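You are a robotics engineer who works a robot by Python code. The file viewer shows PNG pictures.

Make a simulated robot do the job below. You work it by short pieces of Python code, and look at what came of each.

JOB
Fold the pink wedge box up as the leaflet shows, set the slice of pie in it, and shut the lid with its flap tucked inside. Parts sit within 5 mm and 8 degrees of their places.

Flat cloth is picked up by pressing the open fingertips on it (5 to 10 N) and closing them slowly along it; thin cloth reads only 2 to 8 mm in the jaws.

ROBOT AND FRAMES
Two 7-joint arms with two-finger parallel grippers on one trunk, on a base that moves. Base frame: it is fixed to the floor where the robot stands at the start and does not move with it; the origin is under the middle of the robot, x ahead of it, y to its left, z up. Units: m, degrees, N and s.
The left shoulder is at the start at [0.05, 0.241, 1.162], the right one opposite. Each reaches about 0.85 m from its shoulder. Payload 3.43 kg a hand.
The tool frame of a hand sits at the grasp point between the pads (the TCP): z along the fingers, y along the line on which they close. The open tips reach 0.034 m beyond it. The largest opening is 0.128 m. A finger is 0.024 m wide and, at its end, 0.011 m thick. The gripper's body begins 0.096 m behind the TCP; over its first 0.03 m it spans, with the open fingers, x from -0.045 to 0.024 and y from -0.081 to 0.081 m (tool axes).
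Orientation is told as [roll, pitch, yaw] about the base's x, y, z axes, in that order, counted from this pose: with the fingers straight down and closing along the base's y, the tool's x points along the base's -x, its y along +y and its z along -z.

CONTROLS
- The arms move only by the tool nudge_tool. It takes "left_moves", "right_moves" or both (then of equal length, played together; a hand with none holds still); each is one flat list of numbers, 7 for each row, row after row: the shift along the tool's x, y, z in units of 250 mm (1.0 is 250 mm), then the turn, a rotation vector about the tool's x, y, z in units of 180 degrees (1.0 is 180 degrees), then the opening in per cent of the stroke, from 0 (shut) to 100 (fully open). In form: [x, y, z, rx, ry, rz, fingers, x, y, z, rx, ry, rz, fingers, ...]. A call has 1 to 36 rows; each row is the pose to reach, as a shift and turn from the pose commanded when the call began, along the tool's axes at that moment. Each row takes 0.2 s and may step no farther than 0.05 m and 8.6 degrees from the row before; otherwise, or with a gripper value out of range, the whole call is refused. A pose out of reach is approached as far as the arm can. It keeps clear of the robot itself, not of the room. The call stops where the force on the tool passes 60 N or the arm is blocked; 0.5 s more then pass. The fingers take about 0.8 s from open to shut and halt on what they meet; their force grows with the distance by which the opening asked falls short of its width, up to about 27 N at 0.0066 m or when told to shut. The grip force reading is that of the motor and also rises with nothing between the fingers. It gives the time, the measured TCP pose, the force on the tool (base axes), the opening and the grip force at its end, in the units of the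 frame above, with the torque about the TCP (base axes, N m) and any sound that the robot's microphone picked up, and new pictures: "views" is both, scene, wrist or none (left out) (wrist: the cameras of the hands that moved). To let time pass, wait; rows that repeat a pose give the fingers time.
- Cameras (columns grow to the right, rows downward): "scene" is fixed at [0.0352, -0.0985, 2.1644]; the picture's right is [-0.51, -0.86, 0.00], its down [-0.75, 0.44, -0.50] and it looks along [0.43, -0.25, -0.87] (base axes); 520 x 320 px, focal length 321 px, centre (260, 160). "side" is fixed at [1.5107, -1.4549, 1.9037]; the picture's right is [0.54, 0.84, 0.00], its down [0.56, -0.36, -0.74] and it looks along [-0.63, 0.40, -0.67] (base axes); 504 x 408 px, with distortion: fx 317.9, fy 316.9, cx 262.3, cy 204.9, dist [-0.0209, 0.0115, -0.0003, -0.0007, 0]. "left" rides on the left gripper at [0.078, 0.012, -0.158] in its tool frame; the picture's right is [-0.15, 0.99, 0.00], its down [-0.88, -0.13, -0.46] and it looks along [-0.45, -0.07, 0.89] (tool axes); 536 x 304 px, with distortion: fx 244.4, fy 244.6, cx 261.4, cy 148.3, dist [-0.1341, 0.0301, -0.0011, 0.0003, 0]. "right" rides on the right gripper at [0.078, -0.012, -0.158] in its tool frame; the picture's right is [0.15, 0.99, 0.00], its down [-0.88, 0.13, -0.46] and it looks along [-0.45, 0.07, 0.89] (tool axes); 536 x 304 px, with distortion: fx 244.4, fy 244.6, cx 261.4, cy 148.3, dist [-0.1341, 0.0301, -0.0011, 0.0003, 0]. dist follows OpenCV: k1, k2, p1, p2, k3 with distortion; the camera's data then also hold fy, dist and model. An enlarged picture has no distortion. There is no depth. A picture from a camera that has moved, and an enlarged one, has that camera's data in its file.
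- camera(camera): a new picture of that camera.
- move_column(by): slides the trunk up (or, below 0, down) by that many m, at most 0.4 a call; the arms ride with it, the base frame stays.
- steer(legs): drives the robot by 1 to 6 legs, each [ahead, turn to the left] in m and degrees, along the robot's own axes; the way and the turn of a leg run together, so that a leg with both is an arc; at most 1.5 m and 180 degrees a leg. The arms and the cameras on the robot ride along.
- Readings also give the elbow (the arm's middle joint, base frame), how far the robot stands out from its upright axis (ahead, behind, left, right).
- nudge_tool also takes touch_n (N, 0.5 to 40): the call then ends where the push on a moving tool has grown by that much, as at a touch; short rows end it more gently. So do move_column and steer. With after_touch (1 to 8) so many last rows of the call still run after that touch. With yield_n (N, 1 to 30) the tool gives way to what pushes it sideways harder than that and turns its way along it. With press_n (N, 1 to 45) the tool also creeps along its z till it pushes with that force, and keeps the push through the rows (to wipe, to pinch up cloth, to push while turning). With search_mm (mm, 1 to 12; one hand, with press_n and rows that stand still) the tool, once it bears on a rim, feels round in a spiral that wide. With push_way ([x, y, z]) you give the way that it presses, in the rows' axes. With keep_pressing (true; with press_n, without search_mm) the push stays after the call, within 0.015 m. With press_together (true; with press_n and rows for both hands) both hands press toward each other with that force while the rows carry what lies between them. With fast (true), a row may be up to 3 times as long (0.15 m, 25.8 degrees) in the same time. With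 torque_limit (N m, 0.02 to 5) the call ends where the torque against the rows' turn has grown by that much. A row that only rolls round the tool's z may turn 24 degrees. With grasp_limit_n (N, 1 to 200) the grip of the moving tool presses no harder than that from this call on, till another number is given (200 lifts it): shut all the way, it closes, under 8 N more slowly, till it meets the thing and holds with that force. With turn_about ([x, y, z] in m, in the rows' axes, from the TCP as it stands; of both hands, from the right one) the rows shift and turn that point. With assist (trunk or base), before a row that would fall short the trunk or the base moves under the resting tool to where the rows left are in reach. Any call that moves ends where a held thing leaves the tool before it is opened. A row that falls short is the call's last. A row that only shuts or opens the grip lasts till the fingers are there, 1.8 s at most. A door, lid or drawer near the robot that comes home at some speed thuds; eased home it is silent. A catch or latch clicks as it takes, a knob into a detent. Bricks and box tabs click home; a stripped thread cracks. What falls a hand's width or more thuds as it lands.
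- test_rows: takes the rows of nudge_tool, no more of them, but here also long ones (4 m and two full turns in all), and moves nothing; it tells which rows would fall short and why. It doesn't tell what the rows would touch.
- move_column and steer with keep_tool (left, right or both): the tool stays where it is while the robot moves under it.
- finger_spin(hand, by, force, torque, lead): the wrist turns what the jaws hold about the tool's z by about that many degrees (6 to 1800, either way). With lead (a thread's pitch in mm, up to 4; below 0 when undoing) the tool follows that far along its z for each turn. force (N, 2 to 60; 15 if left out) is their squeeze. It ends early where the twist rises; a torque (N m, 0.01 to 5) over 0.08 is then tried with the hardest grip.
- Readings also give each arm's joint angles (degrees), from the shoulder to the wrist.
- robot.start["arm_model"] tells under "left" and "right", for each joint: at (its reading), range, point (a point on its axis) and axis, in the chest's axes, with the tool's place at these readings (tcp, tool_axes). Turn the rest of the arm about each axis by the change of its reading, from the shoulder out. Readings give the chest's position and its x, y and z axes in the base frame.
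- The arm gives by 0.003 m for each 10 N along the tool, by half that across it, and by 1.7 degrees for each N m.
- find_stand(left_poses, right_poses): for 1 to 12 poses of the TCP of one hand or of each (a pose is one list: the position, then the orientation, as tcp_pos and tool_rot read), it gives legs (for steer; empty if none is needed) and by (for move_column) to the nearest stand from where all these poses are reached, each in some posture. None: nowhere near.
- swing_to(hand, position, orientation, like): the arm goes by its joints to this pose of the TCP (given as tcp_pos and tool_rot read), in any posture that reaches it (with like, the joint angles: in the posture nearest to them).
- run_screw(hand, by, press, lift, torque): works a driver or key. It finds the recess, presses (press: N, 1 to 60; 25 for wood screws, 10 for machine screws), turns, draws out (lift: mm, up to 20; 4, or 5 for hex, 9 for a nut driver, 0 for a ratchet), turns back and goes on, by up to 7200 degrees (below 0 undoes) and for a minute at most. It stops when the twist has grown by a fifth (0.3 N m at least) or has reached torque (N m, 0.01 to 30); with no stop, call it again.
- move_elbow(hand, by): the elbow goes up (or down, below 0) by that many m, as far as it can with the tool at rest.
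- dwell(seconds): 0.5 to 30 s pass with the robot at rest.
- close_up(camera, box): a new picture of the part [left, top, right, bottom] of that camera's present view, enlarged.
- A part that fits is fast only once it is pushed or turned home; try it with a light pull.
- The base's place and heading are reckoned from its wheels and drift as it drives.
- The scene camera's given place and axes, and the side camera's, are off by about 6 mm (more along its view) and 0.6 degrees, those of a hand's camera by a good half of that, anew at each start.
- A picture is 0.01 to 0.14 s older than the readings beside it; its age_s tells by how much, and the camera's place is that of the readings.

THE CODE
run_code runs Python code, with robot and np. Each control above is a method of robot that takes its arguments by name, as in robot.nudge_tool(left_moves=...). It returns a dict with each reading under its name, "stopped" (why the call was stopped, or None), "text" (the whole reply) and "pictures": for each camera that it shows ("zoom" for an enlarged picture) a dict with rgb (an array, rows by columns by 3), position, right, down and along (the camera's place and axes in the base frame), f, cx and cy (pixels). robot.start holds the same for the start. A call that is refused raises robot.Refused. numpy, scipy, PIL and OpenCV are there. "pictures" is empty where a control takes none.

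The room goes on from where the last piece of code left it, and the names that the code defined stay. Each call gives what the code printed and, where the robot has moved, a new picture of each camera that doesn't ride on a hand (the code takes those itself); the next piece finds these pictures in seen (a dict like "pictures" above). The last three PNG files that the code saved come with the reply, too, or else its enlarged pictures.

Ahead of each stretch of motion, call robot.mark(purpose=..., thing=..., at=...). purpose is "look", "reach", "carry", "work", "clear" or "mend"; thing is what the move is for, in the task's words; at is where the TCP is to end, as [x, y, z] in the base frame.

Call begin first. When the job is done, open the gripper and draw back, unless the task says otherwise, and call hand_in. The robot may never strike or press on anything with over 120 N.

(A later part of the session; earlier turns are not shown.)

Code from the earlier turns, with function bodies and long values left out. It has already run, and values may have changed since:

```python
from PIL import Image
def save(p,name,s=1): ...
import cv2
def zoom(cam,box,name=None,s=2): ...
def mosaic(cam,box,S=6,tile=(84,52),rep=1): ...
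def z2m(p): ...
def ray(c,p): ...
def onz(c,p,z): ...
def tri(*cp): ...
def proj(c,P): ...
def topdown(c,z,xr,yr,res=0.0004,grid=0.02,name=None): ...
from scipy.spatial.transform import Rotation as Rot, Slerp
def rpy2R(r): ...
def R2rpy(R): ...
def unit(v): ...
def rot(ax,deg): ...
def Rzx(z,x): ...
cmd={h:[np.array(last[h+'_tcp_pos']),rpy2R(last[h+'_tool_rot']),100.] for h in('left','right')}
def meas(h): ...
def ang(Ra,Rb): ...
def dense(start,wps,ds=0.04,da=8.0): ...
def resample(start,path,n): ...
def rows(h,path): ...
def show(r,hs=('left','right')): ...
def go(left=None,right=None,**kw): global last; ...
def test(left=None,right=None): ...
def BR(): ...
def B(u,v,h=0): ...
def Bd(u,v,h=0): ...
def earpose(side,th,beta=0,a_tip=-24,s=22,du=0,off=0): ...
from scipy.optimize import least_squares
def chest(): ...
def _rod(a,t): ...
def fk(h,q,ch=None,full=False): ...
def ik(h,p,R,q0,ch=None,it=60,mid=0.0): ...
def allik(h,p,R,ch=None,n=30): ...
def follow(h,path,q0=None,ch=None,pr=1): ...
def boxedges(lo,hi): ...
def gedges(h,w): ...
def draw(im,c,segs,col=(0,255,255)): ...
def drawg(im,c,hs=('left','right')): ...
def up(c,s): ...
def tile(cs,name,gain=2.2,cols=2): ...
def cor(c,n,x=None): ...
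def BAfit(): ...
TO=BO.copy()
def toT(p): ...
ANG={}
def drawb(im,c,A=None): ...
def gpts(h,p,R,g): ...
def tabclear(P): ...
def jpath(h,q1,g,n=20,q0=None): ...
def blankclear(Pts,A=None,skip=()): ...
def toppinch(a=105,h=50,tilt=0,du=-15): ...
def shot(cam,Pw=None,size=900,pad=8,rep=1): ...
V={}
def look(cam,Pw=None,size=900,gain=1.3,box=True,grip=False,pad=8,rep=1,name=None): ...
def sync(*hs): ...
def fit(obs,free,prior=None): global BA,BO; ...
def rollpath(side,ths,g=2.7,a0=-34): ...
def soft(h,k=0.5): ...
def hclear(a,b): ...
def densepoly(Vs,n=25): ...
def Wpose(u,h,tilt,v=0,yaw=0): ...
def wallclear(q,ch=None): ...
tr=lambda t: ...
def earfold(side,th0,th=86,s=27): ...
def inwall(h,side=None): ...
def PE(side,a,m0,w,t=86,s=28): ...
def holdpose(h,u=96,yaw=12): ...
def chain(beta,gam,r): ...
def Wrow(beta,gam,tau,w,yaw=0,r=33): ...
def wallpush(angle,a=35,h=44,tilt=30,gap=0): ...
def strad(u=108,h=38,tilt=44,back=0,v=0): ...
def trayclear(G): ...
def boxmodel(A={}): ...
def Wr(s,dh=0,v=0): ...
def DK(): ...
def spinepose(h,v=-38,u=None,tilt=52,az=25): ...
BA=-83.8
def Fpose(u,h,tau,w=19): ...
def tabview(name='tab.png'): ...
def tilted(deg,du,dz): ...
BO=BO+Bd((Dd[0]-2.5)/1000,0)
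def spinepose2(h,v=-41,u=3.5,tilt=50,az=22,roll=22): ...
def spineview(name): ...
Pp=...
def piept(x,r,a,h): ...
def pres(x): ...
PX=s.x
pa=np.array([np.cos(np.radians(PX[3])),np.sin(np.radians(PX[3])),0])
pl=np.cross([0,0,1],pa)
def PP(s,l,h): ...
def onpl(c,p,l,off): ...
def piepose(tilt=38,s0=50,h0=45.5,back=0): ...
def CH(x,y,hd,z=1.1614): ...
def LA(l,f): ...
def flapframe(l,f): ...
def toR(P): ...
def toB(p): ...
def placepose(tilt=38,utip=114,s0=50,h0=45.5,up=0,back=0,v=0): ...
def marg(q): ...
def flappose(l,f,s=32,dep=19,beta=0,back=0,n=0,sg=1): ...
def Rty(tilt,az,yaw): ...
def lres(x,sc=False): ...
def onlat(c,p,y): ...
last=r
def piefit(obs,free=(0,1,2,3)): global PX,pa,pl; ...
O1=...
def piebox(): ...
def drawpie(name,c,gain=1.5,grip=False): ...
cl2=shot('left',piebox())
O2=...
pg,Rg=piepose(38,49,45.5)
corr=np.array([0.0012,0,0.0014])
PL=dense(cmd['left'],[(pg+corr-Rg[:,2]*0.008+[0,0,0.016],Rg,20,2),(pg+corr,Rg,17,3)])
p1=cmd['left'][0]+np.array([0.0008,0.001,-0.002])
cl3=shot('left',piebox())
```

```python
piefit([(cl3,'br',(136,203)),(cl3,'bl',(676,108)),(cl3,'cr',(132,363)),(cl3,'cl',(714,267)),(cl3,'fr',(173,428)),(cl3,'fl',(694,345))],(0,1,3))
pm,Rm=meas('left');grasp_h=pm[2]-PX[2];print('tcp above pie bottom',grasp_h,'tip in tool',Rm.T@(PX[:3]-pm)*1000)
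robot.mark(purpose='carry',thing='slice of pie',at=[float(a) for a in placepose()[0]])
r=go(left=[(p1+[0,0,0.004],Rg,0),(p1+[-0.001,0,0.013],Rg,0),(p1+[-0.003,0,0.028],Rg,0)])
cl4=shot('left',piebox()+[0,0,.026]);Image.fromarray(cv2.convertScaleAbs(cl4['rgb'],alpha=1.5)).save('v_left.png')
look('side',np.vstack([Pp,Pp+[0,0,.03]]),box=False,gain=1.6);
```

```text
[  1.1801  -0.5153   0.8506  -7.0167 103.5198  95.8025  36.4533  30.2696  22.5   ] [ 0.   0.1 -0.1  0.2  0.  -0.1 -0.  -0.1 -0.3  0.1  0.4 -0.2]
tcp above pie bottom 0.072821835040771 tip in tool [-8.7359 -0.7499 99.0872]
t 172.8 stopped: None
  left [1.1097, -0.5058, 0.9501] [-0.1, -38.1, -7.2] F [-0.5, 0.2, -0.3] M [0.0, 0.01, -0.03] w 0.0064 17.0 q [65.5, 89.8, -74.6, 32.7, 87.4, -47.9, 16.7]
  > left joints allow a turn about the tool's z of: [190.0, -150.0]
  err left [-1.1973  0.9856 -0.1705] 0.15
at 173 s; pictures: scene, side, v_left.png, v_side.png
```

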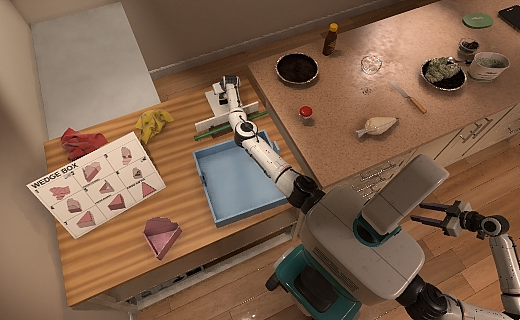

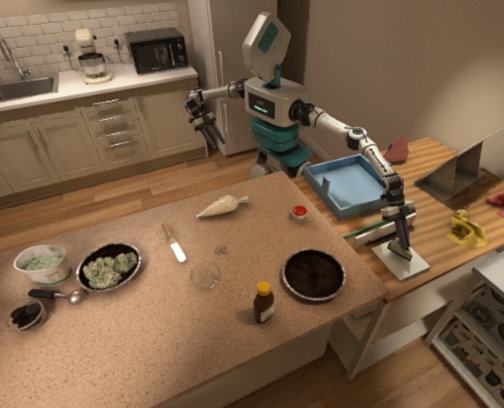

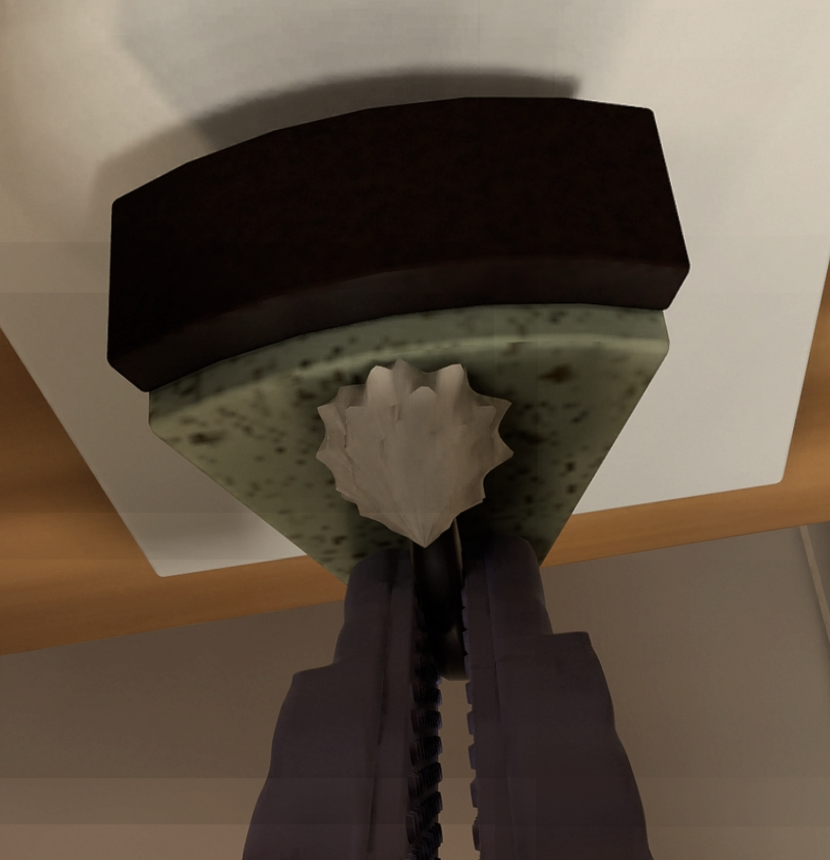

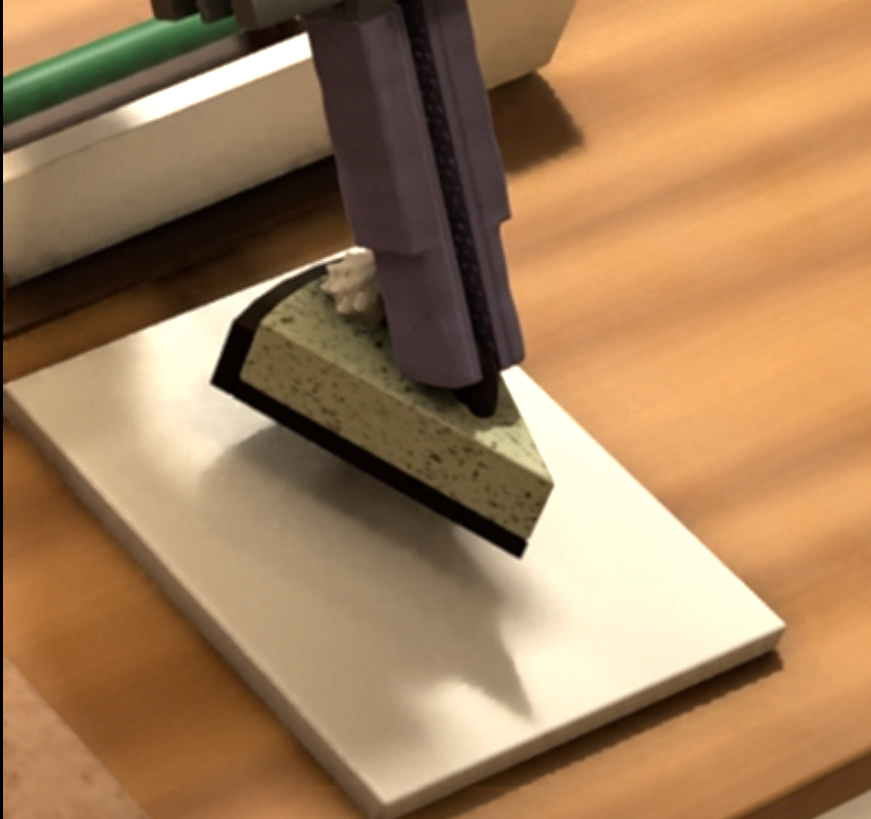

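```python
PIE_t=Rm.T@(PX[:3]-pm);PIE_R=Rm.T@np.stack([pa,pl,[0,0,1]],1);CL4=cl4;POSE4=meas('left')
pc=np.array([0.762,-0.592,1.124]);Rc=Rty(38,-65,-65)
PL=dense(cmd['left'],[(np.array([1.09,-0.507,1.01]),Rg,0,2),(np.array([1.03,-0.515,1.07]),Rty(38,-15,-15),0,3),(np.array([0.92,-0.545,1.115]),Rty(38,-35,-35),0,4),(pc+[0.015,0.005,0],Rty(38,-62,-62),0,5),(pc,Rc,0)])
q=follow('left',PL,pr=3);test(left=PL)
hd0=-77.2;b1=np.array([0.124,-0.462])-0.36*np.array([np.cos(np.radians(hd0)),np.sin(np.radians(hd0))]);pc2=pc+np.r_[b1-[0.124,-0.462],0];b=b1.copy()
for i in range(1,8):
    hd=hd0+73*i/7;b=b+0.01*np.array([np.cos(np.radians(hd-5)),np.sin(np.radians(hd-5))]);ch=CH(*b,hd);q,e=ik('left',pc2,Rc,q,ch,mid=3)
    pr_,Rr_=fk('right',last['right_joint angles'],ch);Gr=gpts('right',pr_,Rr_,45);print(b.round(3),round(hd),q.round(),round(e,4),hclear(Gr,gpts('left',pc2,Rc,5)),hclear(Gr,(pc2+Rc@PIE_t)[None]),trayclear(Gr))
print(ik('right',*strad(100),last['right_joint angles'],ch,mid=3))
```

```text
0 [ 68.  94. -72.  41.  81. -53.  21.] err 0.0000 elbow [ 0.67 -0.39  1.17]
3 [ 71. 106. -65.  63.  76. -63.  25.] err 0.0000 elbow [ 0.65 -0.33  1.19]
6 [ 75. 117. -63.  82.  82. -68.  21.] err 0.0000 elbow [ 0.62 -0.28  1.2 ]
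9 [ 80. 124. -61.  97.  91. -72.  13.] err 0.0000 elbow [ 0.6  -0.24  1.2 ]
12 [ 86. 129. -61. 110.  99. -75.   5.] err 0.0000 elbow [ 0.58 -0.23  1.19]
14 [ 89. 129. -60. 115. 103. -77.   1.] err 0.0000 elbow [ 0.57 -0.22  1.18]
every row is in reach
[ 0.047 -0.12 ] -67 [ 84. 114. -57. 114. 101. -76.   6.] 0.0 581 605 290
[ 0.052 -0.129] -56 [ 80.  96. -52. 111.  96. -78.   9.] 0.0 520 527 218
[ 0.058 -0.137] -46 [ 80.  77. -50. 106.  90. -82.  10.] 0.0 444 447 155
[ 0.066 -0.143] -35 [ 83.  59. -53. 100.  85. -84.   9.] 0.0 367 369 101
[ 0.075 -0.148] -25 [ 86.  43. -57.  92.  84. -83.   6.] 0.0 292 297 69
[ 0.084 -0.152] -15 [ 89.  28. -60.  82.  83. -81.   2.] 0.0 226 236 65
[ 0.094 -0.153] -4 [ 91.  13. -62.  71.  84. -79.  -4.] 0.0 155 179 65
(array([ 66.6195,   5.5945, -70.7752,  71.6628,  91.9951, -63.9767, -44.7178]), np.float64(6.671479169913419e-05))
at 173 s; pictures: scene, side
```

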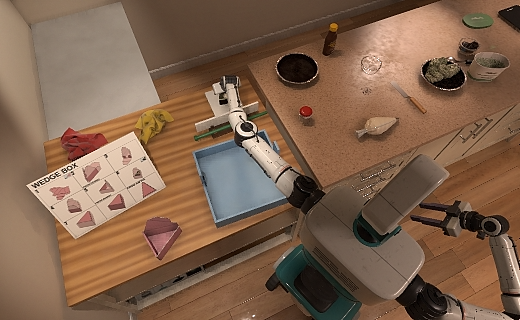

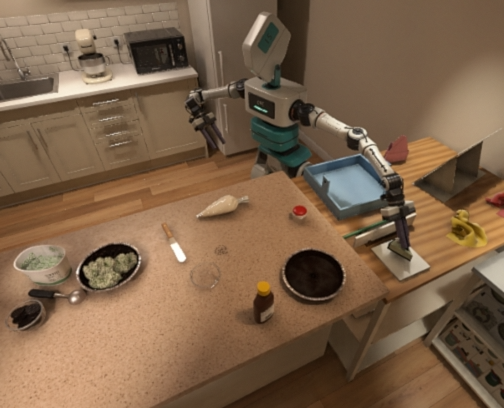

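```python
r=go(left=PL)
assert not r['stopped'] and r['left_width']>0.004 and r['left_elbow'][2]>1.13
r=robot.steer(legs=[[-0.36,0]]);last=r;show(r);print(r['robot x, y, heading'],r['left_elbow']);sync('left','right')
```

```text
t 176.4 stopped: None
  left [0.7645, -0.593, 1.1237] [-0.1, -37.6, -64.8] F [0.4, -0.5, -0.3] M [0.0, -0.03, 0.0] w 0.0064 16.7 q [88.2, 128.9, -60.1, 114.5, 103.1, -77.6, 1.2]
  > left joints allow a turn about the tool's z of: [170.0, -190.0]
  err left [ 2.5 -1.  -0.3] 0.43
t 178.9 stopped: None
  left [0.6851, -0.2418, 1.1248] [0.0, -37.7, -64.6] F [0.3, 0.3, -0.8] M [-0.04, -0.01, -0.05] w 0.0064 16.2 q [88.2, 128.9, -60.0, 114.6, 103.1, -77.6, 1.4]
  right [0.0365, -0.5129, 1.0092] [0.4, -44.0, 18.1] F [0.3, -0.6, 0.4] M [0.01, 0.0, -0.03] w 0.0578 0.0 q [64.1, 55.7, -55.5, 116.3, 110.6, -73.2, -40.0]
[0.0452, -0.1112, -77.0] [0.496, 0.1257, 1.18]
at 179 s; pictures: scene, side
```

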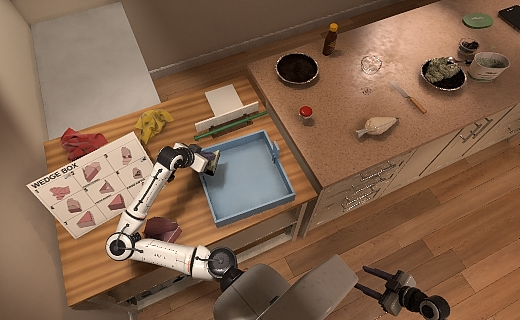

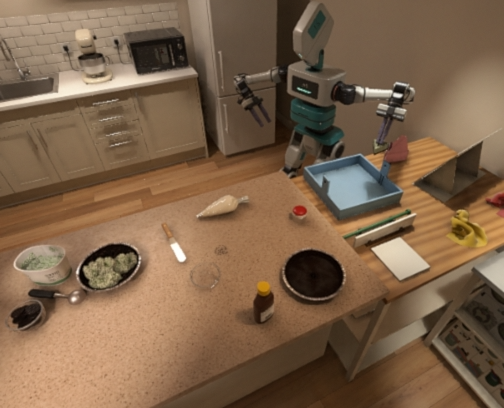

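```python
r=robot.steer(legs=[[0.07,73]],keep_tool='left');last=r;show(r);print(r['robot x, y, heading'],r['left_elbow']);sync('left','right')
look('right',gain=1.5,pad=30)
G=np.vstack([gpts('right',*cmd['right'])[:7*12*4],np.vstack(list(boxmodel(ANG).values()))])
look('scene',G,grip=True,size=1100);
pm,Rm=meas('left');W=(piebox()+[0,0,.026]-POSE4[0])@POSE4[1];PIEBOX_T=W
cl5=shot('left',W@Rm.T+pm);Image.fromarray(cv2.convertScaleAbs(cl5['rgb'],alpha=1.5)).save('v_left.png')
```

```text
t 189.7 stopped: None
  left [0.6823, -0.2749, 1.1231] [0.0, -37.4, -67.5] F [-0.1, -1.2, -1.8] M [-0.02, -0.02, -0.01] w 0.0064 16.5 q [90.9, 12.2, -61.8, 70.0, 83.4, -79.6, -4.3]
  right [0.4701, -0.304, 1.0075] [0.6, -43.9, 88.2] F [0.4, 0.6, 0.2] M [0.01, 0.02, -0.01] w 0.0578 0.0 q [63.7, 55.5, -55.2, 116.2, 110.3, -73.6, -40.1]
[0.0947, -0.1561, -7.0] [0.4857, 0.0879, 1.1796]
at 190 s; pictures: scene, side, v_right.png, v_scene.png, v_left.png
```

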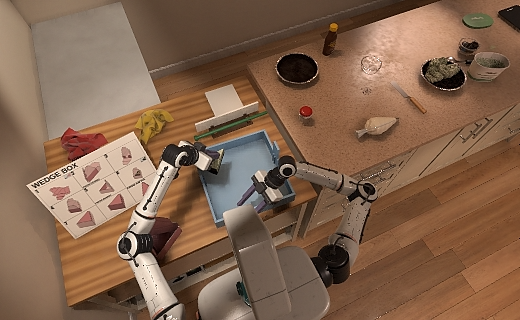

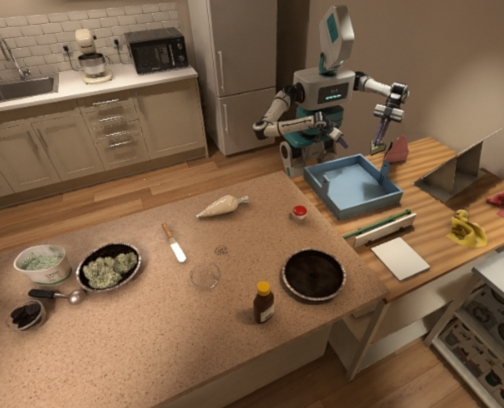

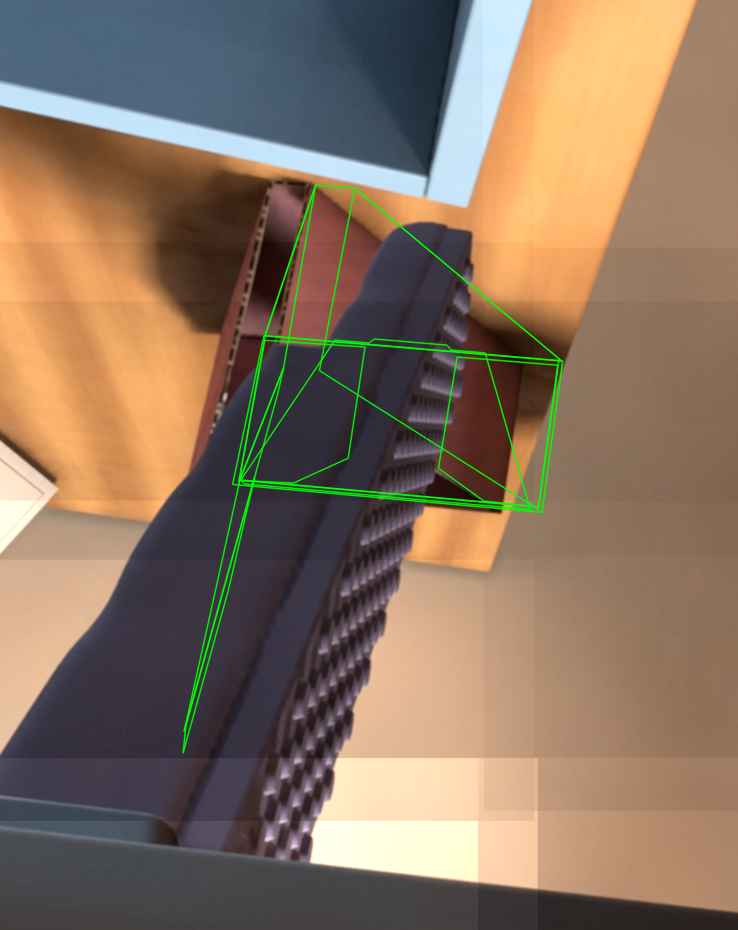

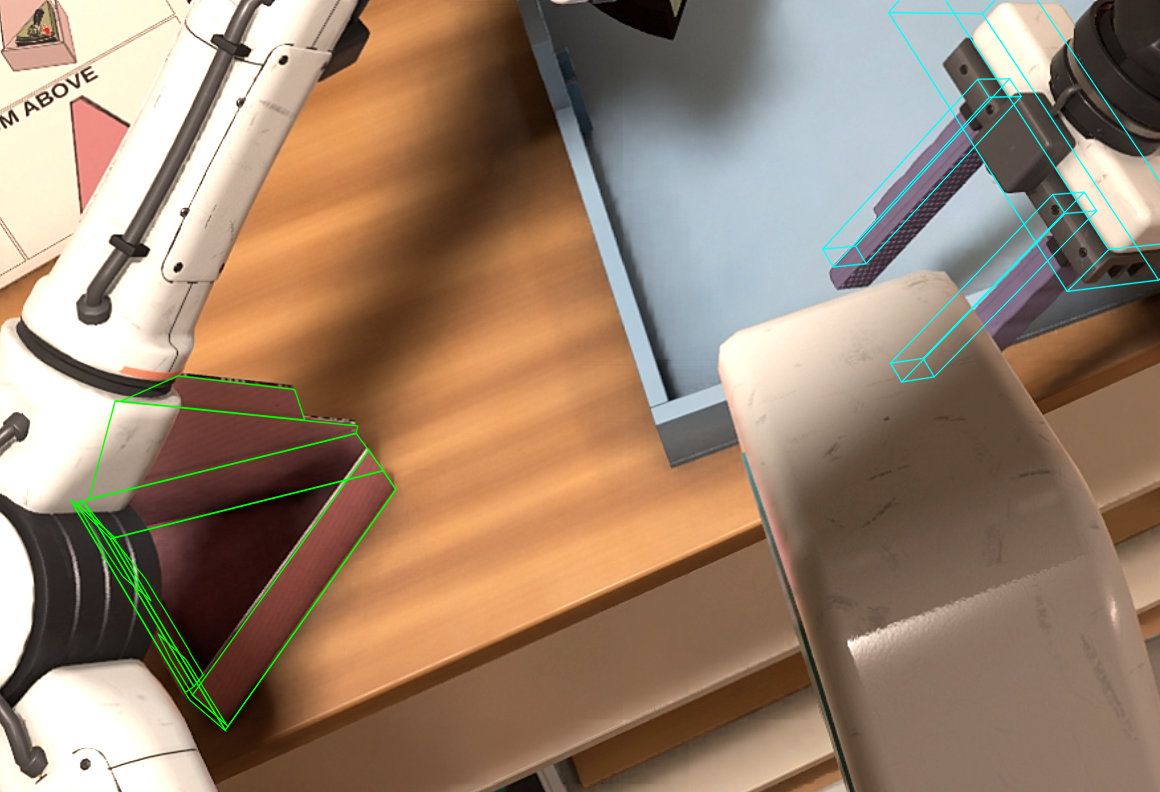

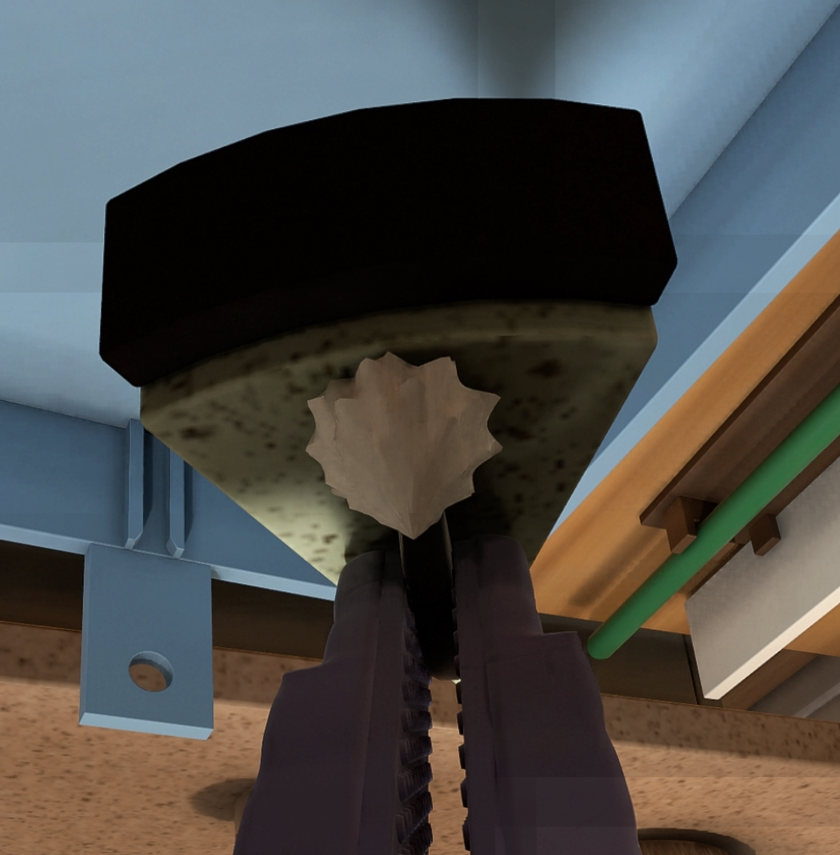

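```python
def pielocal(k):
    R_,Rf,H_,Hc,al=PX[4:9];K={'tip':(0,0,H_),'tipb':(0,0,0),'fl':(Rf,al,H_),'fr':(Rf,-al,H_),'cl':(R_,al,Hc),'cr':(R_,-al,Hc),'bl':(R_,al,0),'br':(R_,-al,0),'ros':ROS}
    return piept(np.zeros(9),*(K[k] if isinstance(k,str) else k))
def pie6(c,pose,obs,fitros=False):
    global ROS
    def res(x):
        global ROS
        if fitros: ROS=(x[6],0,x[7])
        Rr=PIE_R@Rot.from_rotvec(np.radians(x[3:6])).as_matrix();g=np.array([-.054,0,.048]);t=PIE_t+PIE_R@g-Rr@g+x[:3]/1000;res.T=(t,Rr);r=[]
        for k,p in obs.items():
            W=pose[0]+pose[1]@(t+Rr@pielocal(k));r+=list((proj(c,W)[0]-p)*((W-c['position'])@c['along'])/c['f']*1000)
        return np.r_[r,x[:3]*0.1,(x[6:]-[82,57])*.05 if fitros else []]
    s=least_squares(res,np.r_[np.zeros(6),[82,57] if fitros else []]);res(s.x);print(s.x.round(1),s.fun.round(1));return res.T
ROS=(82,0,57)
pie6(CL4,POSE4,dict(br=(113,203),bl=(653,109),cr=(107,361),cl=(689,267),fr=(149,427),fl=(669,345),ros=(424,547)),True)
PIE=pie6(cl5,meas('left'),dict(br=(107,204),bl=(640,111),cr=(100,356),cl=(677,262),fr=(141,421),fl=(657,340),ros=(413,539)))
BOt,BAt=BO.copy(),BA
fit([('right','wL',1,(270,181)),('right','wR',1,(309,184)),('right','back',1,(502,513)),('right','back',0,(522,365))],['x','y'])
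```

```text
[-0.8 -1.1 -0.1  0.7  0.5  0.5 81.4 58.1] [ 0.1 -0.1 -0.2 -0.   0.2  0.1 -0.1  0.  -0.3  0.   0.3 -0.   0.  -0.  -0.1 -0.1 -0.  -0.   0.1]
[-1.4 -3.3  1.   0.5 -1.2  0.4] [ 0.2 -0.1 -0.1 -0.   0.1  0.  -0.2  0.1 -0.4  0.1  0.3 -0.1  0.1 -0.  -0.1 -0.3  0.1]
BO [0.5806 0.0982 0.8412] BA -84.29 T [[ 68.7 116.7  -0.8]] {'wR': 90.0, 'eR': 112.0, 'wL': 91.4, 'lid': -3.1, 'eL': 112.0, 'back': 90.0, 'sp': 90.0, 'inn': 90.0, 'pitch': 0.0, 'roll': 0.0, 'lift': 0.0} res [-0.3  1.2 -0.4  1.3  0.  -1.1  0.8 -2.2]
at 190 s; pictures: none, as the robot has not moved
```

```python
def refresh():
    global last
    r=robot.camera(camera='left')
    last={**last,**{k:v for k,v in r.items() if k not in('pictures','text')}};return r
r=refresh();print(r['text']);sync('left','right')
PIE=pie6(cl5,meas('left'),dict(br=(107,204),bl=(640,111),cr=(100,356),cl=(677,262),fr=(141,421),fl=(657,340),ros=(413,539)))
ODO=np.array([0.014,0.000,-0.4]);TO0=TO.copy();cor0=cor
def cor(c,n,x=None):
    o=cor0(c,n,x)
    if n in('scene','side'):
        Q=rot([0,0,1],ODO[2]);o['position']=BOt+Q@(o['position']-BOt)+[ODO[0],ODO[1],0]
        for k in('right','down','along'): o[k]=Q@o[k]
    return o
def setodo(o):
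    global ODO,BO,BA,TO
    ODO=np.array(o,float);BO=BOt+[o[0],o[1],0];BA=BAt+o[2];TO=TO0+[o[0],o[1],0]
setodo(ODO)
def setpose(up=0,v=0,utip=113.8,pitch=0):
    Rw=BR()@rot([0,1,0],pitch);R=Rw@PIE[1].T;return B(utip,v,0.75+up)-R@PIE[0],R
def piepts(p,R):
    R_,Rf,H_,Hc,al=PX[4:9]
    L=np.array([pielocal((r,a,h)) for r in np.linspace(0,R_,6) for a in(-al,al) for h in(0,H_)]+[pielocal((R_,0,0))])
    return (L@PIE[1].T+PIE[0])@R.T+p
ph,Rh=setpose(92,-12)
PL=dense(cmd['left'],[(np.array([0.61,-0.11,1.10]),Rty(38,-77,-77),0,5),(ph+[0,-0.03,0.025],Rh,0,4),(ph,Rh,0,2),(ph,Rh,0,0)])[:-1]
ps,Rs=strad(100,back=75,v=-8)
PR=dense(cmd['right'],[(np.array([0.49,-0.25,1.005]),Slerp([0,1],Rot.from_matrix([cmd['right'][1],Rs]))(0.4).as_matrix(),50,4),(ps,Rs,56,7)])
print(len(PL),len(PR))
for a,b in zip(PL,PR):
    Ga,Gb,Gp=gpts('left',*a),gpts('right',*b),piepts(*a[:2]);print(blankclear(Ga),blankclear(Gp),blankclear(Gb),hclear(np.vstack([Ga,Gp]),Gb),trayclear(Gp),trayclear(Gb))
follow('left',PL+[setpose(0)+(0,)],pr=4);follow('right',PR,pr=5);test(left=PL,right=PR)
```

```text
taken
[-1.4 -3.3  1.   0.5 -1.2  0.4] [ 0.2 -0.1 -0.1 -0.   0.1  0.  -0.2  0.1 -0.4  0.1  0.3 -0.1  0.1 -0.  -0.1 -0.3  0.1]
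11 11
(177.9, 'flap') (209.2, 'flap') (247.7, 'lid') 112 51 65
(157.5, 'flap') (174.3, 'flap') (233.3, 'lid') 107 49 64
(143.1, 'flap') (140.0, 'flap') (219.0, 'lid') 102 53 64
(136.4, 'flap') (107.1, 'flap') (204.7, 'lid') 98 63 63
(134.7, 'flap') (77.1, 'flap') (176.5, 'lid') 82 78 56
(98.5, 'flap') (43.3, 'flap') (148.6, 'lid') 64 95 50
(62.9, 'flap') (18.2, 'flap') (121.3, 'lid') 46 103 43
(30.2, 'flap') (0.4, 'flap') (94.9, 'lid') 39 112 41
(22.2, 'flap') (14.4, 'flap') (70.7, 'lid') 47 130 53
(21.1, 'flap') (18.5, 'lid') (48.8, 'lid') 45 140 55
(25.2, 'flap') (22.6, 'lid') (32.7, 'lid') 44 152 50
0 [ 89.  19. -61.  78.  86. -80.  -5.] err 0.0000 elbow [0.48 0.12 1.17]
4 [ 81.  44. -55. 100.  98. -83. -14.] err 0.0000 elbow [0.43 0.25 1.14]
8 [ 67.  66. -51. 105. 110. -82. -40.] err 0.0000 elbow [0.34 0.33 1.12]
11 [ 53.  69. -55. 100. 107. -70. -55.] err 0.0000 elbow [0.32 0.34 1.1 ]
0 [ 64.  53. -56. 115. 109. -74. -39.] err 0.0000 elbow [ 0.27 -0.66  1.09]
5 [ 68.  34. -63. 103. 101. -72. -37.] err 0.0000 elbow [ 0.35 -0.59  1.07]
10 [ 71.   9. -68.  74.  97. -70. -46.] err 0.0000 elbow [ 0.41 -0.47  1.07]
every row is in reach
at 190 s; pictures: scene, side
```

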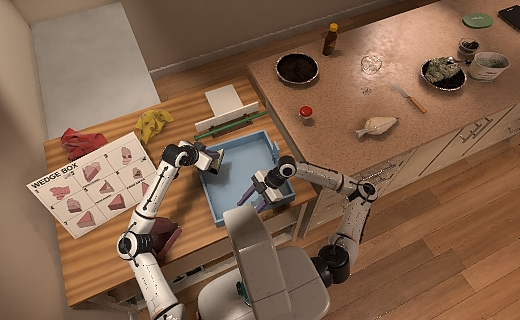

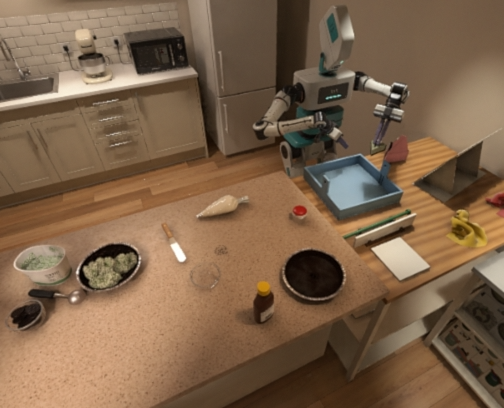

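```python
CT={}
for h in('left','right'):
    c0=robot.start['pictures'][h];R0=rpy2R(robot.start[h+'_tool_rot']);CT[h]=(R0.T@(np.array(c0['position'])-robot.start[h+'_tcp_pos']),R0.T@np.stack([c0['right'],c0['down'],c0['along']],1))
print(CT['left'])
def campose(c,h=None):
    h=h or c['name'];c=c.get('raw',c);R=np.stack([c['right'],c['down'],c['along']],1)@CT[h][1].T;R=Rot.from_matrix(R).as_matrix();return np.array(c['position'])-R@CT[h][0],R
for c,P_ in((CL4,POSE4),(cl5,meas('left'))): a=campose(c);print((a[0]-P_[0])*1000,ang(a[1],P_[1]))
pie6(CL4,campose(CL4),dict(br=(113,203),bl=(653,109),cr=(107,361),cl=(689,267),fr=(149,427),fl=(669,345),ros=(424,547)),True)
PIE=pie6(cl5,campose(cl5),dict(br=(107,204),bl=(640,111),cr=(100,356),cl=(677,262),fr=(141,421),fl=(657,340),ros=(413,539)))
for h in('left','right'):
    a=campose(robot.camera(camera=h)['pictures'][h],h);print(h,(a[0]-cmd[h][0])*1000);cmd[h][0],cmd[h][1]=a
ph,Rh=setpose(92,-12)
PL=dense(cmd['left'],[(np.array([0.595,-0.11,1.112]),Rty(38,-77,-77),0,5),(ph+[-0.02,-0.025,0.055],Rh,0,4),(ph,Rh,0,3)])
PR=dense(cmd['right'],[(np.array([0.49,-0.25,1.005]),Slerp([0,1],Rot.from_matrix([cmd['right'][1],Rs]))(0.4).as_matrix(),50,5),(ps,Rs,56,7)])
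print(len(PL),len(PR))
for a,b in zip(PL,PR):
    Ga,Gb,Gp=gpts('left',*a),gpts('right',*b),piepts(*a[:2]);print(blankclear(Ga),blankclear(Gp),blankclear(Gb),hclear(np.vstack([Ga,Gp]),Gb),trayclear(Gp),trayclear(Gb))
```

```text
(array([ 0.0799,  0.013 , -0.1614]), array([[-0.1445, -0.8805, -0.4515],
       [ 0.9895, -0.1286, -0.0659],
       [-0.0001, -0.4563,  0.8898]]))
[ 3.5987 -2.3405  0.4852] 0.18973732946740837
[-1.909  -5.8129  0.4752] 0.11745597795715132
[ 2.4  0.7 -1.9  0.6  0.4  0.6 81.5 58.2] [ 0.1 -0.1 -0.2 -0.   0.2  0.1 -0.2  0.1 -0.3  0.   0.3 -0.   0.  -0.   0.2  0.1 -0.2 -0.   0.1]
[ 2.5  0.7 -1.3  0.5 -1.2  0.5] [ 0.2 -0.1 -0.1  0.   0.2  0.  -0.2  0.1 -0.3  0.1  0.2 -0.1  0.1 -0.   0.3  0.1 -0.1]
left [-1.909  -5.8129  0.4752]
right [-1.1309  0.5059  3.7698]
12 12
(182.3, 'flap') (208.5, 'flap') (251.5, 'lid') 113 54 68
(163.2, 'flap') (173.2, 'flap') (239.7, 'lid') 110 55 67
(150.9, 'flap') (139.3, 'flap') (228.0, 'lid') 108 62 65
(147.0, 'flap') (108.2, 'flap') (216.3, 'lid') 106 76 64
(141.2, 'flap') (82.5, 'flap') (204.7, 'lid') 102 95 63
(109.5, 'flap') (49.0, 'flap') (176.5, 'lid') 85 113 56
(80.6, 'flap') (16.9, 'flap') (148.6, 'lid') 74 122 49
(58.4, 'flap') (17.4, 'flap') (121.3, 'lid') 74 131 43
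(52.7, 'flap') (35.9, 'flap') (94.9, 'lid') 81 146 41
(42.1, 'flap') (31.5, 'flap') (70.7, 'lid') 66 145 53
(32.3, 'flap') (27.0, 'flap') (48.8, 'lid') 55 147 55
(27.3, 'flap') (22.6, 'lid') (32.7, 'lid') 44 152 50
at 190 s; pictures: none, as the robot has not moved
```

```python
CT['left']=(np.array([.078,.012,-.158]),CT['left'][1]);CT['right']=(np.array([.078,-.012,-.158]),CT['right'][1])
PIE=pie6(cl5,campose(cl5),dict(br=(107,204),bl=(640,111),cr=(100,356),cl=(677,262),fr=(141,421),fl=(657,340),ros=(413,539)))
for h in('left','right'):
    a=campose(robot.camera(camera=h)['pictures'][h],h);print(h,(a[0]-meas(h)[0])*1000);cmd[h][0],cmd[h][1]=(a[0]+meas(h)[0])/2,a[1]
ph,Rh=setpose(90,-12)
PL=dense(cmd['left'],[(np.array([0.59,-0.11,1.118]),Rty(38,-77,-77),0,5),(ph+[-0.024,-0.025,0.072],Rh,0,4),(ph+[-0.006,-0.004,0.012],Rh,0,2),(ph,Rh,0)])
PR=dense(cmd['right'],[(np.array([0.49,-0.25,1.005]),Slerp([0,1],Rot.from_matrix([cmd['right'][1],Rs]))(0.4).as_matrix(),50,5),(ps,Rs,56,7)])
cc=[(blankclear(piepts(*a[:2]))[0],hclear(np.vstack([gpts('left',*a),piepts(*a[:2])]),gpts('right',*b))) for a,b in zip(PL,PR)];print(cc)
assert min(c[0] for c in cc)>20 and min(c[1] for c in cc)>30
r=go(left=PL,right=PR)
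def drawpie2(im,c,pose=None):
    p,R=pose or meas('left');R_,Rf,H_,Hc,al=PX[4:9];A=np.linspace(-al,al,9)
    for L in ([(0,0,H_)]+[(Rf,a,H_) for a in A],[(0,0,0)]+[(R_,a,0) for a in A],[(0,0,0),(0,0,H_)]):
        W=(np.array([pielocal(k) for k in L])@PIE[1].T+PIE[0])@R.T+p;cv2.polylines(im,[proj(c,W).round().astype(np.int32)],True,(255,0,255),1,cv2.LINE_AA)
def lookp(cam,gain=1.4,size=1000,box=True,grip=False,low=False):
    M=boxmodel(ANG);Pw=np.vstack([v for k,v in M.items() if not(low and k in('lid','flap'))]+[piepts(*meas('left'))]);c=shot(cam,Pw,size);V[cam]=c;im=cv2.convertScaleAbs(c['rgb'],alpha=gain)
    if box: drawb(im,c);drawpie2(im,c)
    if grip: drawg(im,c)
    Image.fromarray(im).save('v_'+cam+'.png')
lookp('right');lookp('scene',grip=True);lookp('left')
```

```text
[ 0.6 -0.3  1.9  0.5 -1.3  0.5] [ 0.2 -0.1 -0.1  0.   0.1  0.  -0.2  0.1 -0.4  0.1  0.3 -0.1  0.1 -0.   0.1 -0.   0.2]
left [-2.3458 -2.1283  2.0253]
right [-1.2383  0.4658  2.9852]
[(208.4, 113), (174.1, 110), (141.7, 107), (112.5, 103), (87.0, 97), (55.2, 84), (26.1, 77), (22.0, 79), (40.2, 89), (33.8, 70), (27.4, 58), (22.5, 45)]
t 192.6 stopped: None
  left [0.5709, 0.0479, 1.005] [-0.3, -36.6, -85.0] F [0.4, -1.0, -1.5] M [-0.02, -0.03, 0.01] w 0.0064 16.7 q [57.1, 69.4, -44.1, 105.2, 109.7, -81.6, -45.8]
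  right [0.5881, -0.0813, 0.9573] [0.3, -43.9, 95.0] F [-1.3, -0.4, 0.2] M [-0.03, 0.0, 0.01] w 0.07 0.1 q [71.0, 8.3, -67.4, 73.4, 96.4, -70.6, -45.5]
  > left joints allow a turn about the tool's z of: [130.0, -220.0]
  > right joints allow a turn about the tool's z of: [220.0, -120.0]
  err left [-1.7329  0.6753 -1.9573] 0.32
  err right [ 0.9565  0.3937 -0.308 ] 0.31
at 193 s; pictures: scene, side, v_right.png, v_scene.png, v_left.png
```

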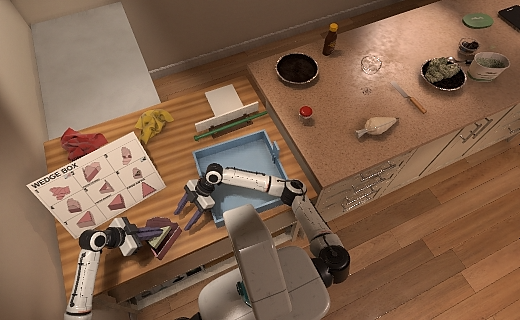

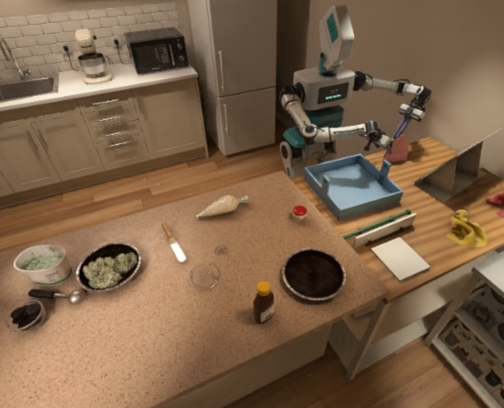

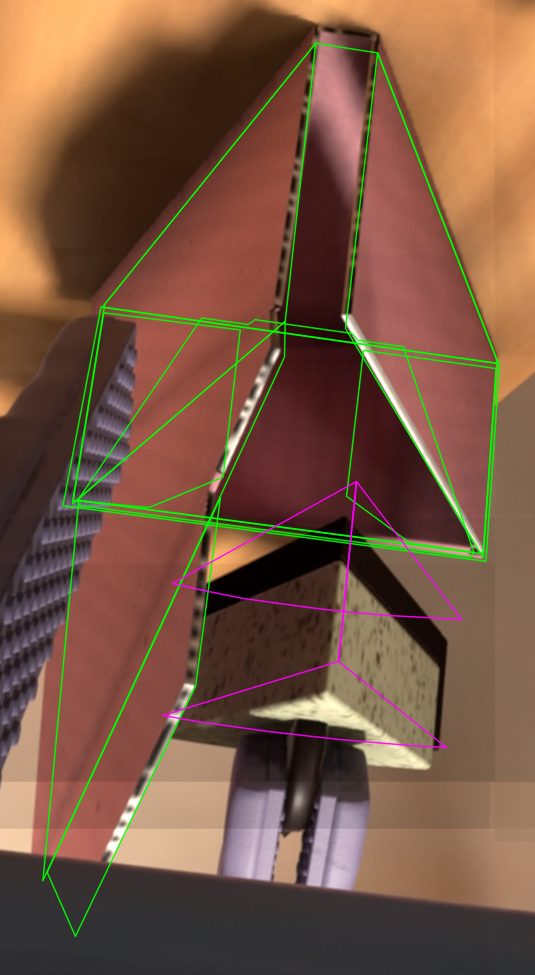

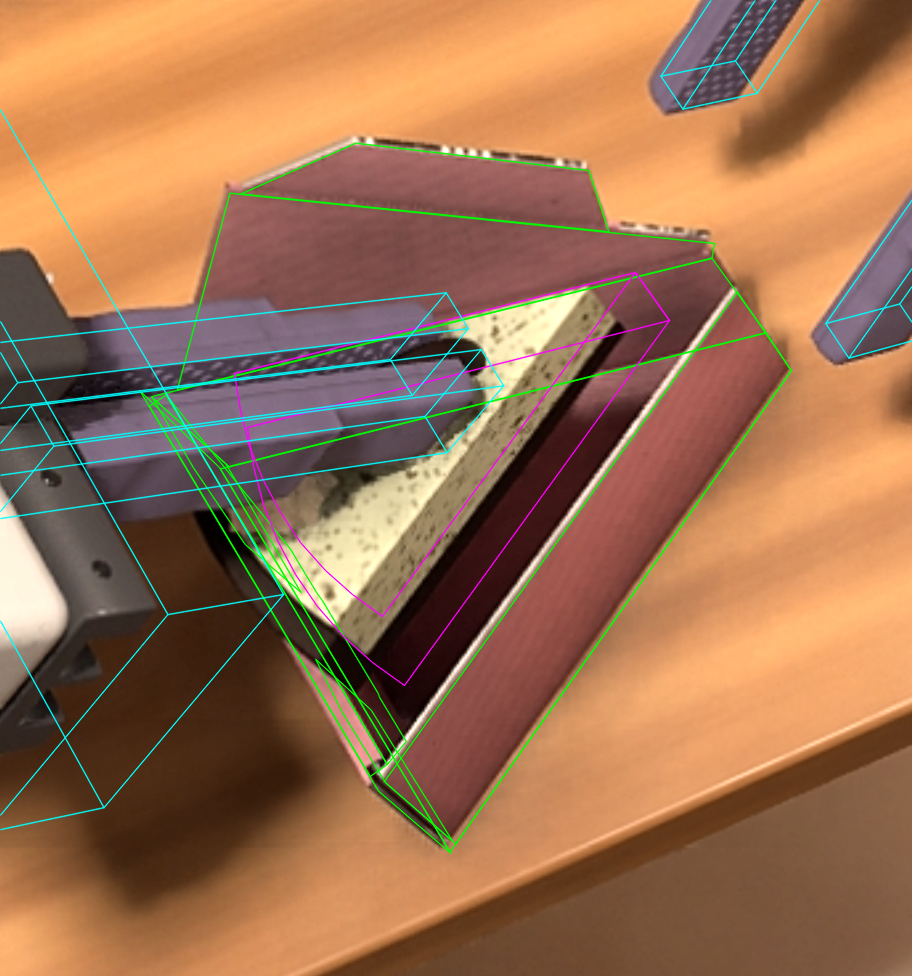

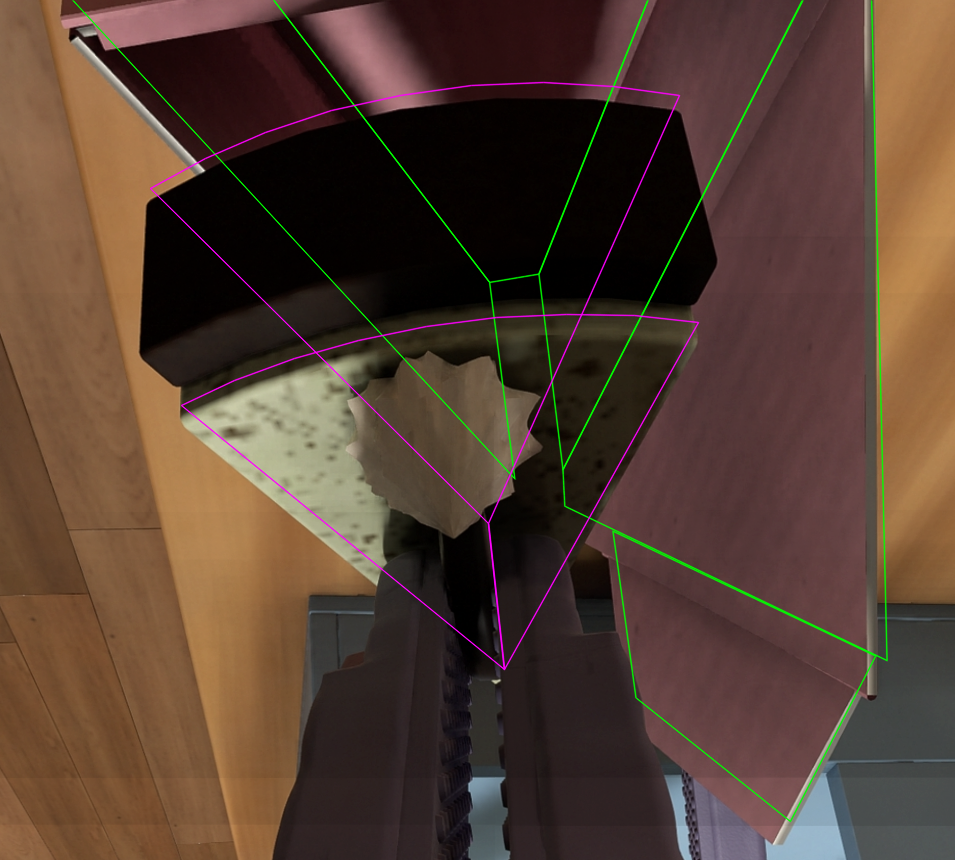

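```python
def relfit(bobs,pobs,x0,free=('wL','wR','lid'),pw=0.12):
    cams=sorted({o[0] for o in bobs+pobs});n=len(cams)
    def res(x):
        A={**ANG,**{k:ANG.get(k,0)+x[6+6*n+i] for i,k in enumerate(free)}};M=boxmodel(A);r=[];res.A=A
        Rw=BR()@Rot.from_rotvec(np.radians(x[3:6])).as_matrix();cen=B(60,0,60)
        def pr(cn,W,p):
            i=cams.index(cn);d=x[6+6*i:12+6*i];c=V[cn];W=cen+Rot.from_rotvec(np.radians(d[3:])).apply(W-cen)+Bd(*d[:3])/1000
            return list((proj(c,W)[0]-p)*((W-c['position'])@c['along'])/c['f']*1000)
        for cn,pn,i,p in bobs: r+=pr(cn,M[pn][i],p)
        for cn,k,p in pobs: r+=pr(cn,B(*x[:3])+Rw@pielocal(k),p)
        res.n=len(r);return np.r_[r,x[6:6+6*n]*np.tile([pw]*3+[1.2]*3,n),x[6+6*n:]*.3,(x[:6]-np.r_[x0,0,0,0])*1e-3]
    s=least_squares(res,np.r_[x0,np.zeros(3+6*n+len(free))]);res(s.x)
    print('pie tip/rot in box',s.x[:6].round(1),{c:s.x[6+6*i:12+6*i].round(1) for i,c in enumerate(cams)},{k:round(res.A[k],1) for k in free},'\nres',s.fun[:res.n].round(1));return s.x,cams,res.A
bo=[('scene','wR',1,(789,366)),('scene','wR',2,(733,290)),('scene','wR',3,(383,772)),('scene','wR',0,(450,843)),('scene','lid',3,(228,186)),('scene','flap',1,(355,139)),('scene','flap',2,(585,164)),('scene','lid',2,(708,236)),
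 ('right','wL',1,(315,29)),('right','wR',1,(378,36)),('right','wR',2,(345,316)),('right','wL',2,(277,312)),('right','lid',2,(276,349)),('right','flap',2,(188,686)),('right','wR',3,(481,549)),('right','wL',0,(94,300)),
 ('left','wR',3,(75,40)),('left','lid',3,(870,696)),('left','flap',1,(779,843)),('left','sp',1,(105,46))]
po=[('scene','tip',(589,287)),('scene','tipb',(624,329)),('scene','fr',(338,622)),('right','tipb',(346,516)),('right','tip',(329,692)),('right','fr',(429,768)),('right','br',(447,641))]+[('left',k,p) for k,p in dict(br=(147,204),bl=(680,111),cr=(140,355),cl=(717,262),fr=(181,421),fl=(697,340),ros=(453,538)).items()]
x,cams,A_=relfit(bo,po,[113,-12,90])
p,R=meas('left');print('by reading',toB(p+R@PIE[0]));p,R=campose(V['left']);print('by cam pose',toB(p+R@PIE[0]))
```

```text
pie tip/rot in box [103.6 -12.4  93.5  -0.3  -0.2  -0.2] {'left': array([ 8.7, -1.2, -0.3, -0. , -0.4, -0. ]), 'right': array([ 5.1,  1. ,  0.8, -0. , -0.5, -0.6]), 'scene': array([-0.5,  3.5, -5.6,  0.2, -0. ,  0.1])} {'wL': np.float64(90.3), 'wR': np.float64(90.0), 'lid': np.float64(-1.8)} 
res [-0.8  0.5 -0.  -0.3 -0.3  1.   0.5 -1.1  0.1  0.  -0.3 -0.6  0.  -0.1  0.4  0.  -0.5 -0.1 -0.5  0.5  0.2  0.7  0.1 -0.3  0.3 -0.4  0.2 -0.3 -0.1
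  1.   0.3 -0.8  0.2 -0.1 -0.2 -0.6 -0.3 -0.1 -0.2  0.6  0.3 -1.   0.7  0.5 -0.7  0.9 -0.1 -0.5 -0.5  0.4  0.6  0.1  0.1 -0.4 -0.1 -0.3  0.3 -0.1
 -0.2  0.1  0.3 -0.  -0.6  0.2  0.7 -0.   0.2  0.3]
by reading [112.8744 -13.1455  88.7005]
by cam pose [113.2549 -13.7246  91.6015]
at 193 s; pictures: none, as the robot has not moved
```

```python
CAMX={c:x[6+6*i:12+6*i].copy() for i,c in enumerate(cams)};cor1=cor;CEN=B(60,0,60);BR0=BR().copy()
def cor(c,n,x=None):
    o=cor1(c,n,x)
    if n in CAMX:
        d=CAMX[n];Q=Rot.from_rotvec(np.radians(d[3:])).as_matrix().T;o['position']=CEN+Q@(o['position']-BR0@d[:3]/1000-CEN)
        for k in('right','down','along'): o[k]=Q@o[k]
    return o
ANG.update(A_)
p0,R0,_=cmd['left'];p1=p0+Bd(10.2,12.4,0)/1000
robot.mark(purpose='carry',thing='slice of pie',at=[float(a) for a in p1-[0,0,.0927]])
PL=[(p0+Bd(7,8,-6)/1000,R0,0),(p1-[0,0,.016],R0,0),(p1-[0,0,.028],R0,0),(p1-[0,0,.045],R0,0),(p1-[0,0,.063],R0,0),(p1-[0,0,.078],R0,0)]
r=go(left=PL)
lookp('right',low=True,gain=2.0);lookp('scene',gain=1.8);lookp('left',gain=2.0)
```

```text
t 194.2 stopped: None
  left [0.5861, 0.038, 0.9274] [-0.4, -36.7, -85.1] F [-0.4, 0.3, -0.3] M [0.0, 0.0, -0.01] w 0.0064 16.5 q [50.7, 66.9, -49.5, 102.3, 104.9, -72.7, -51.5]
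  > left joints allow a turn about the tool's z of: [120.0, -220.0]
  err left [ 0.1766 -0.2157 -1.5573] 91.39
at 194 s; pictures: scene, side, v_right.png, v_scene.png, v_left.png
```

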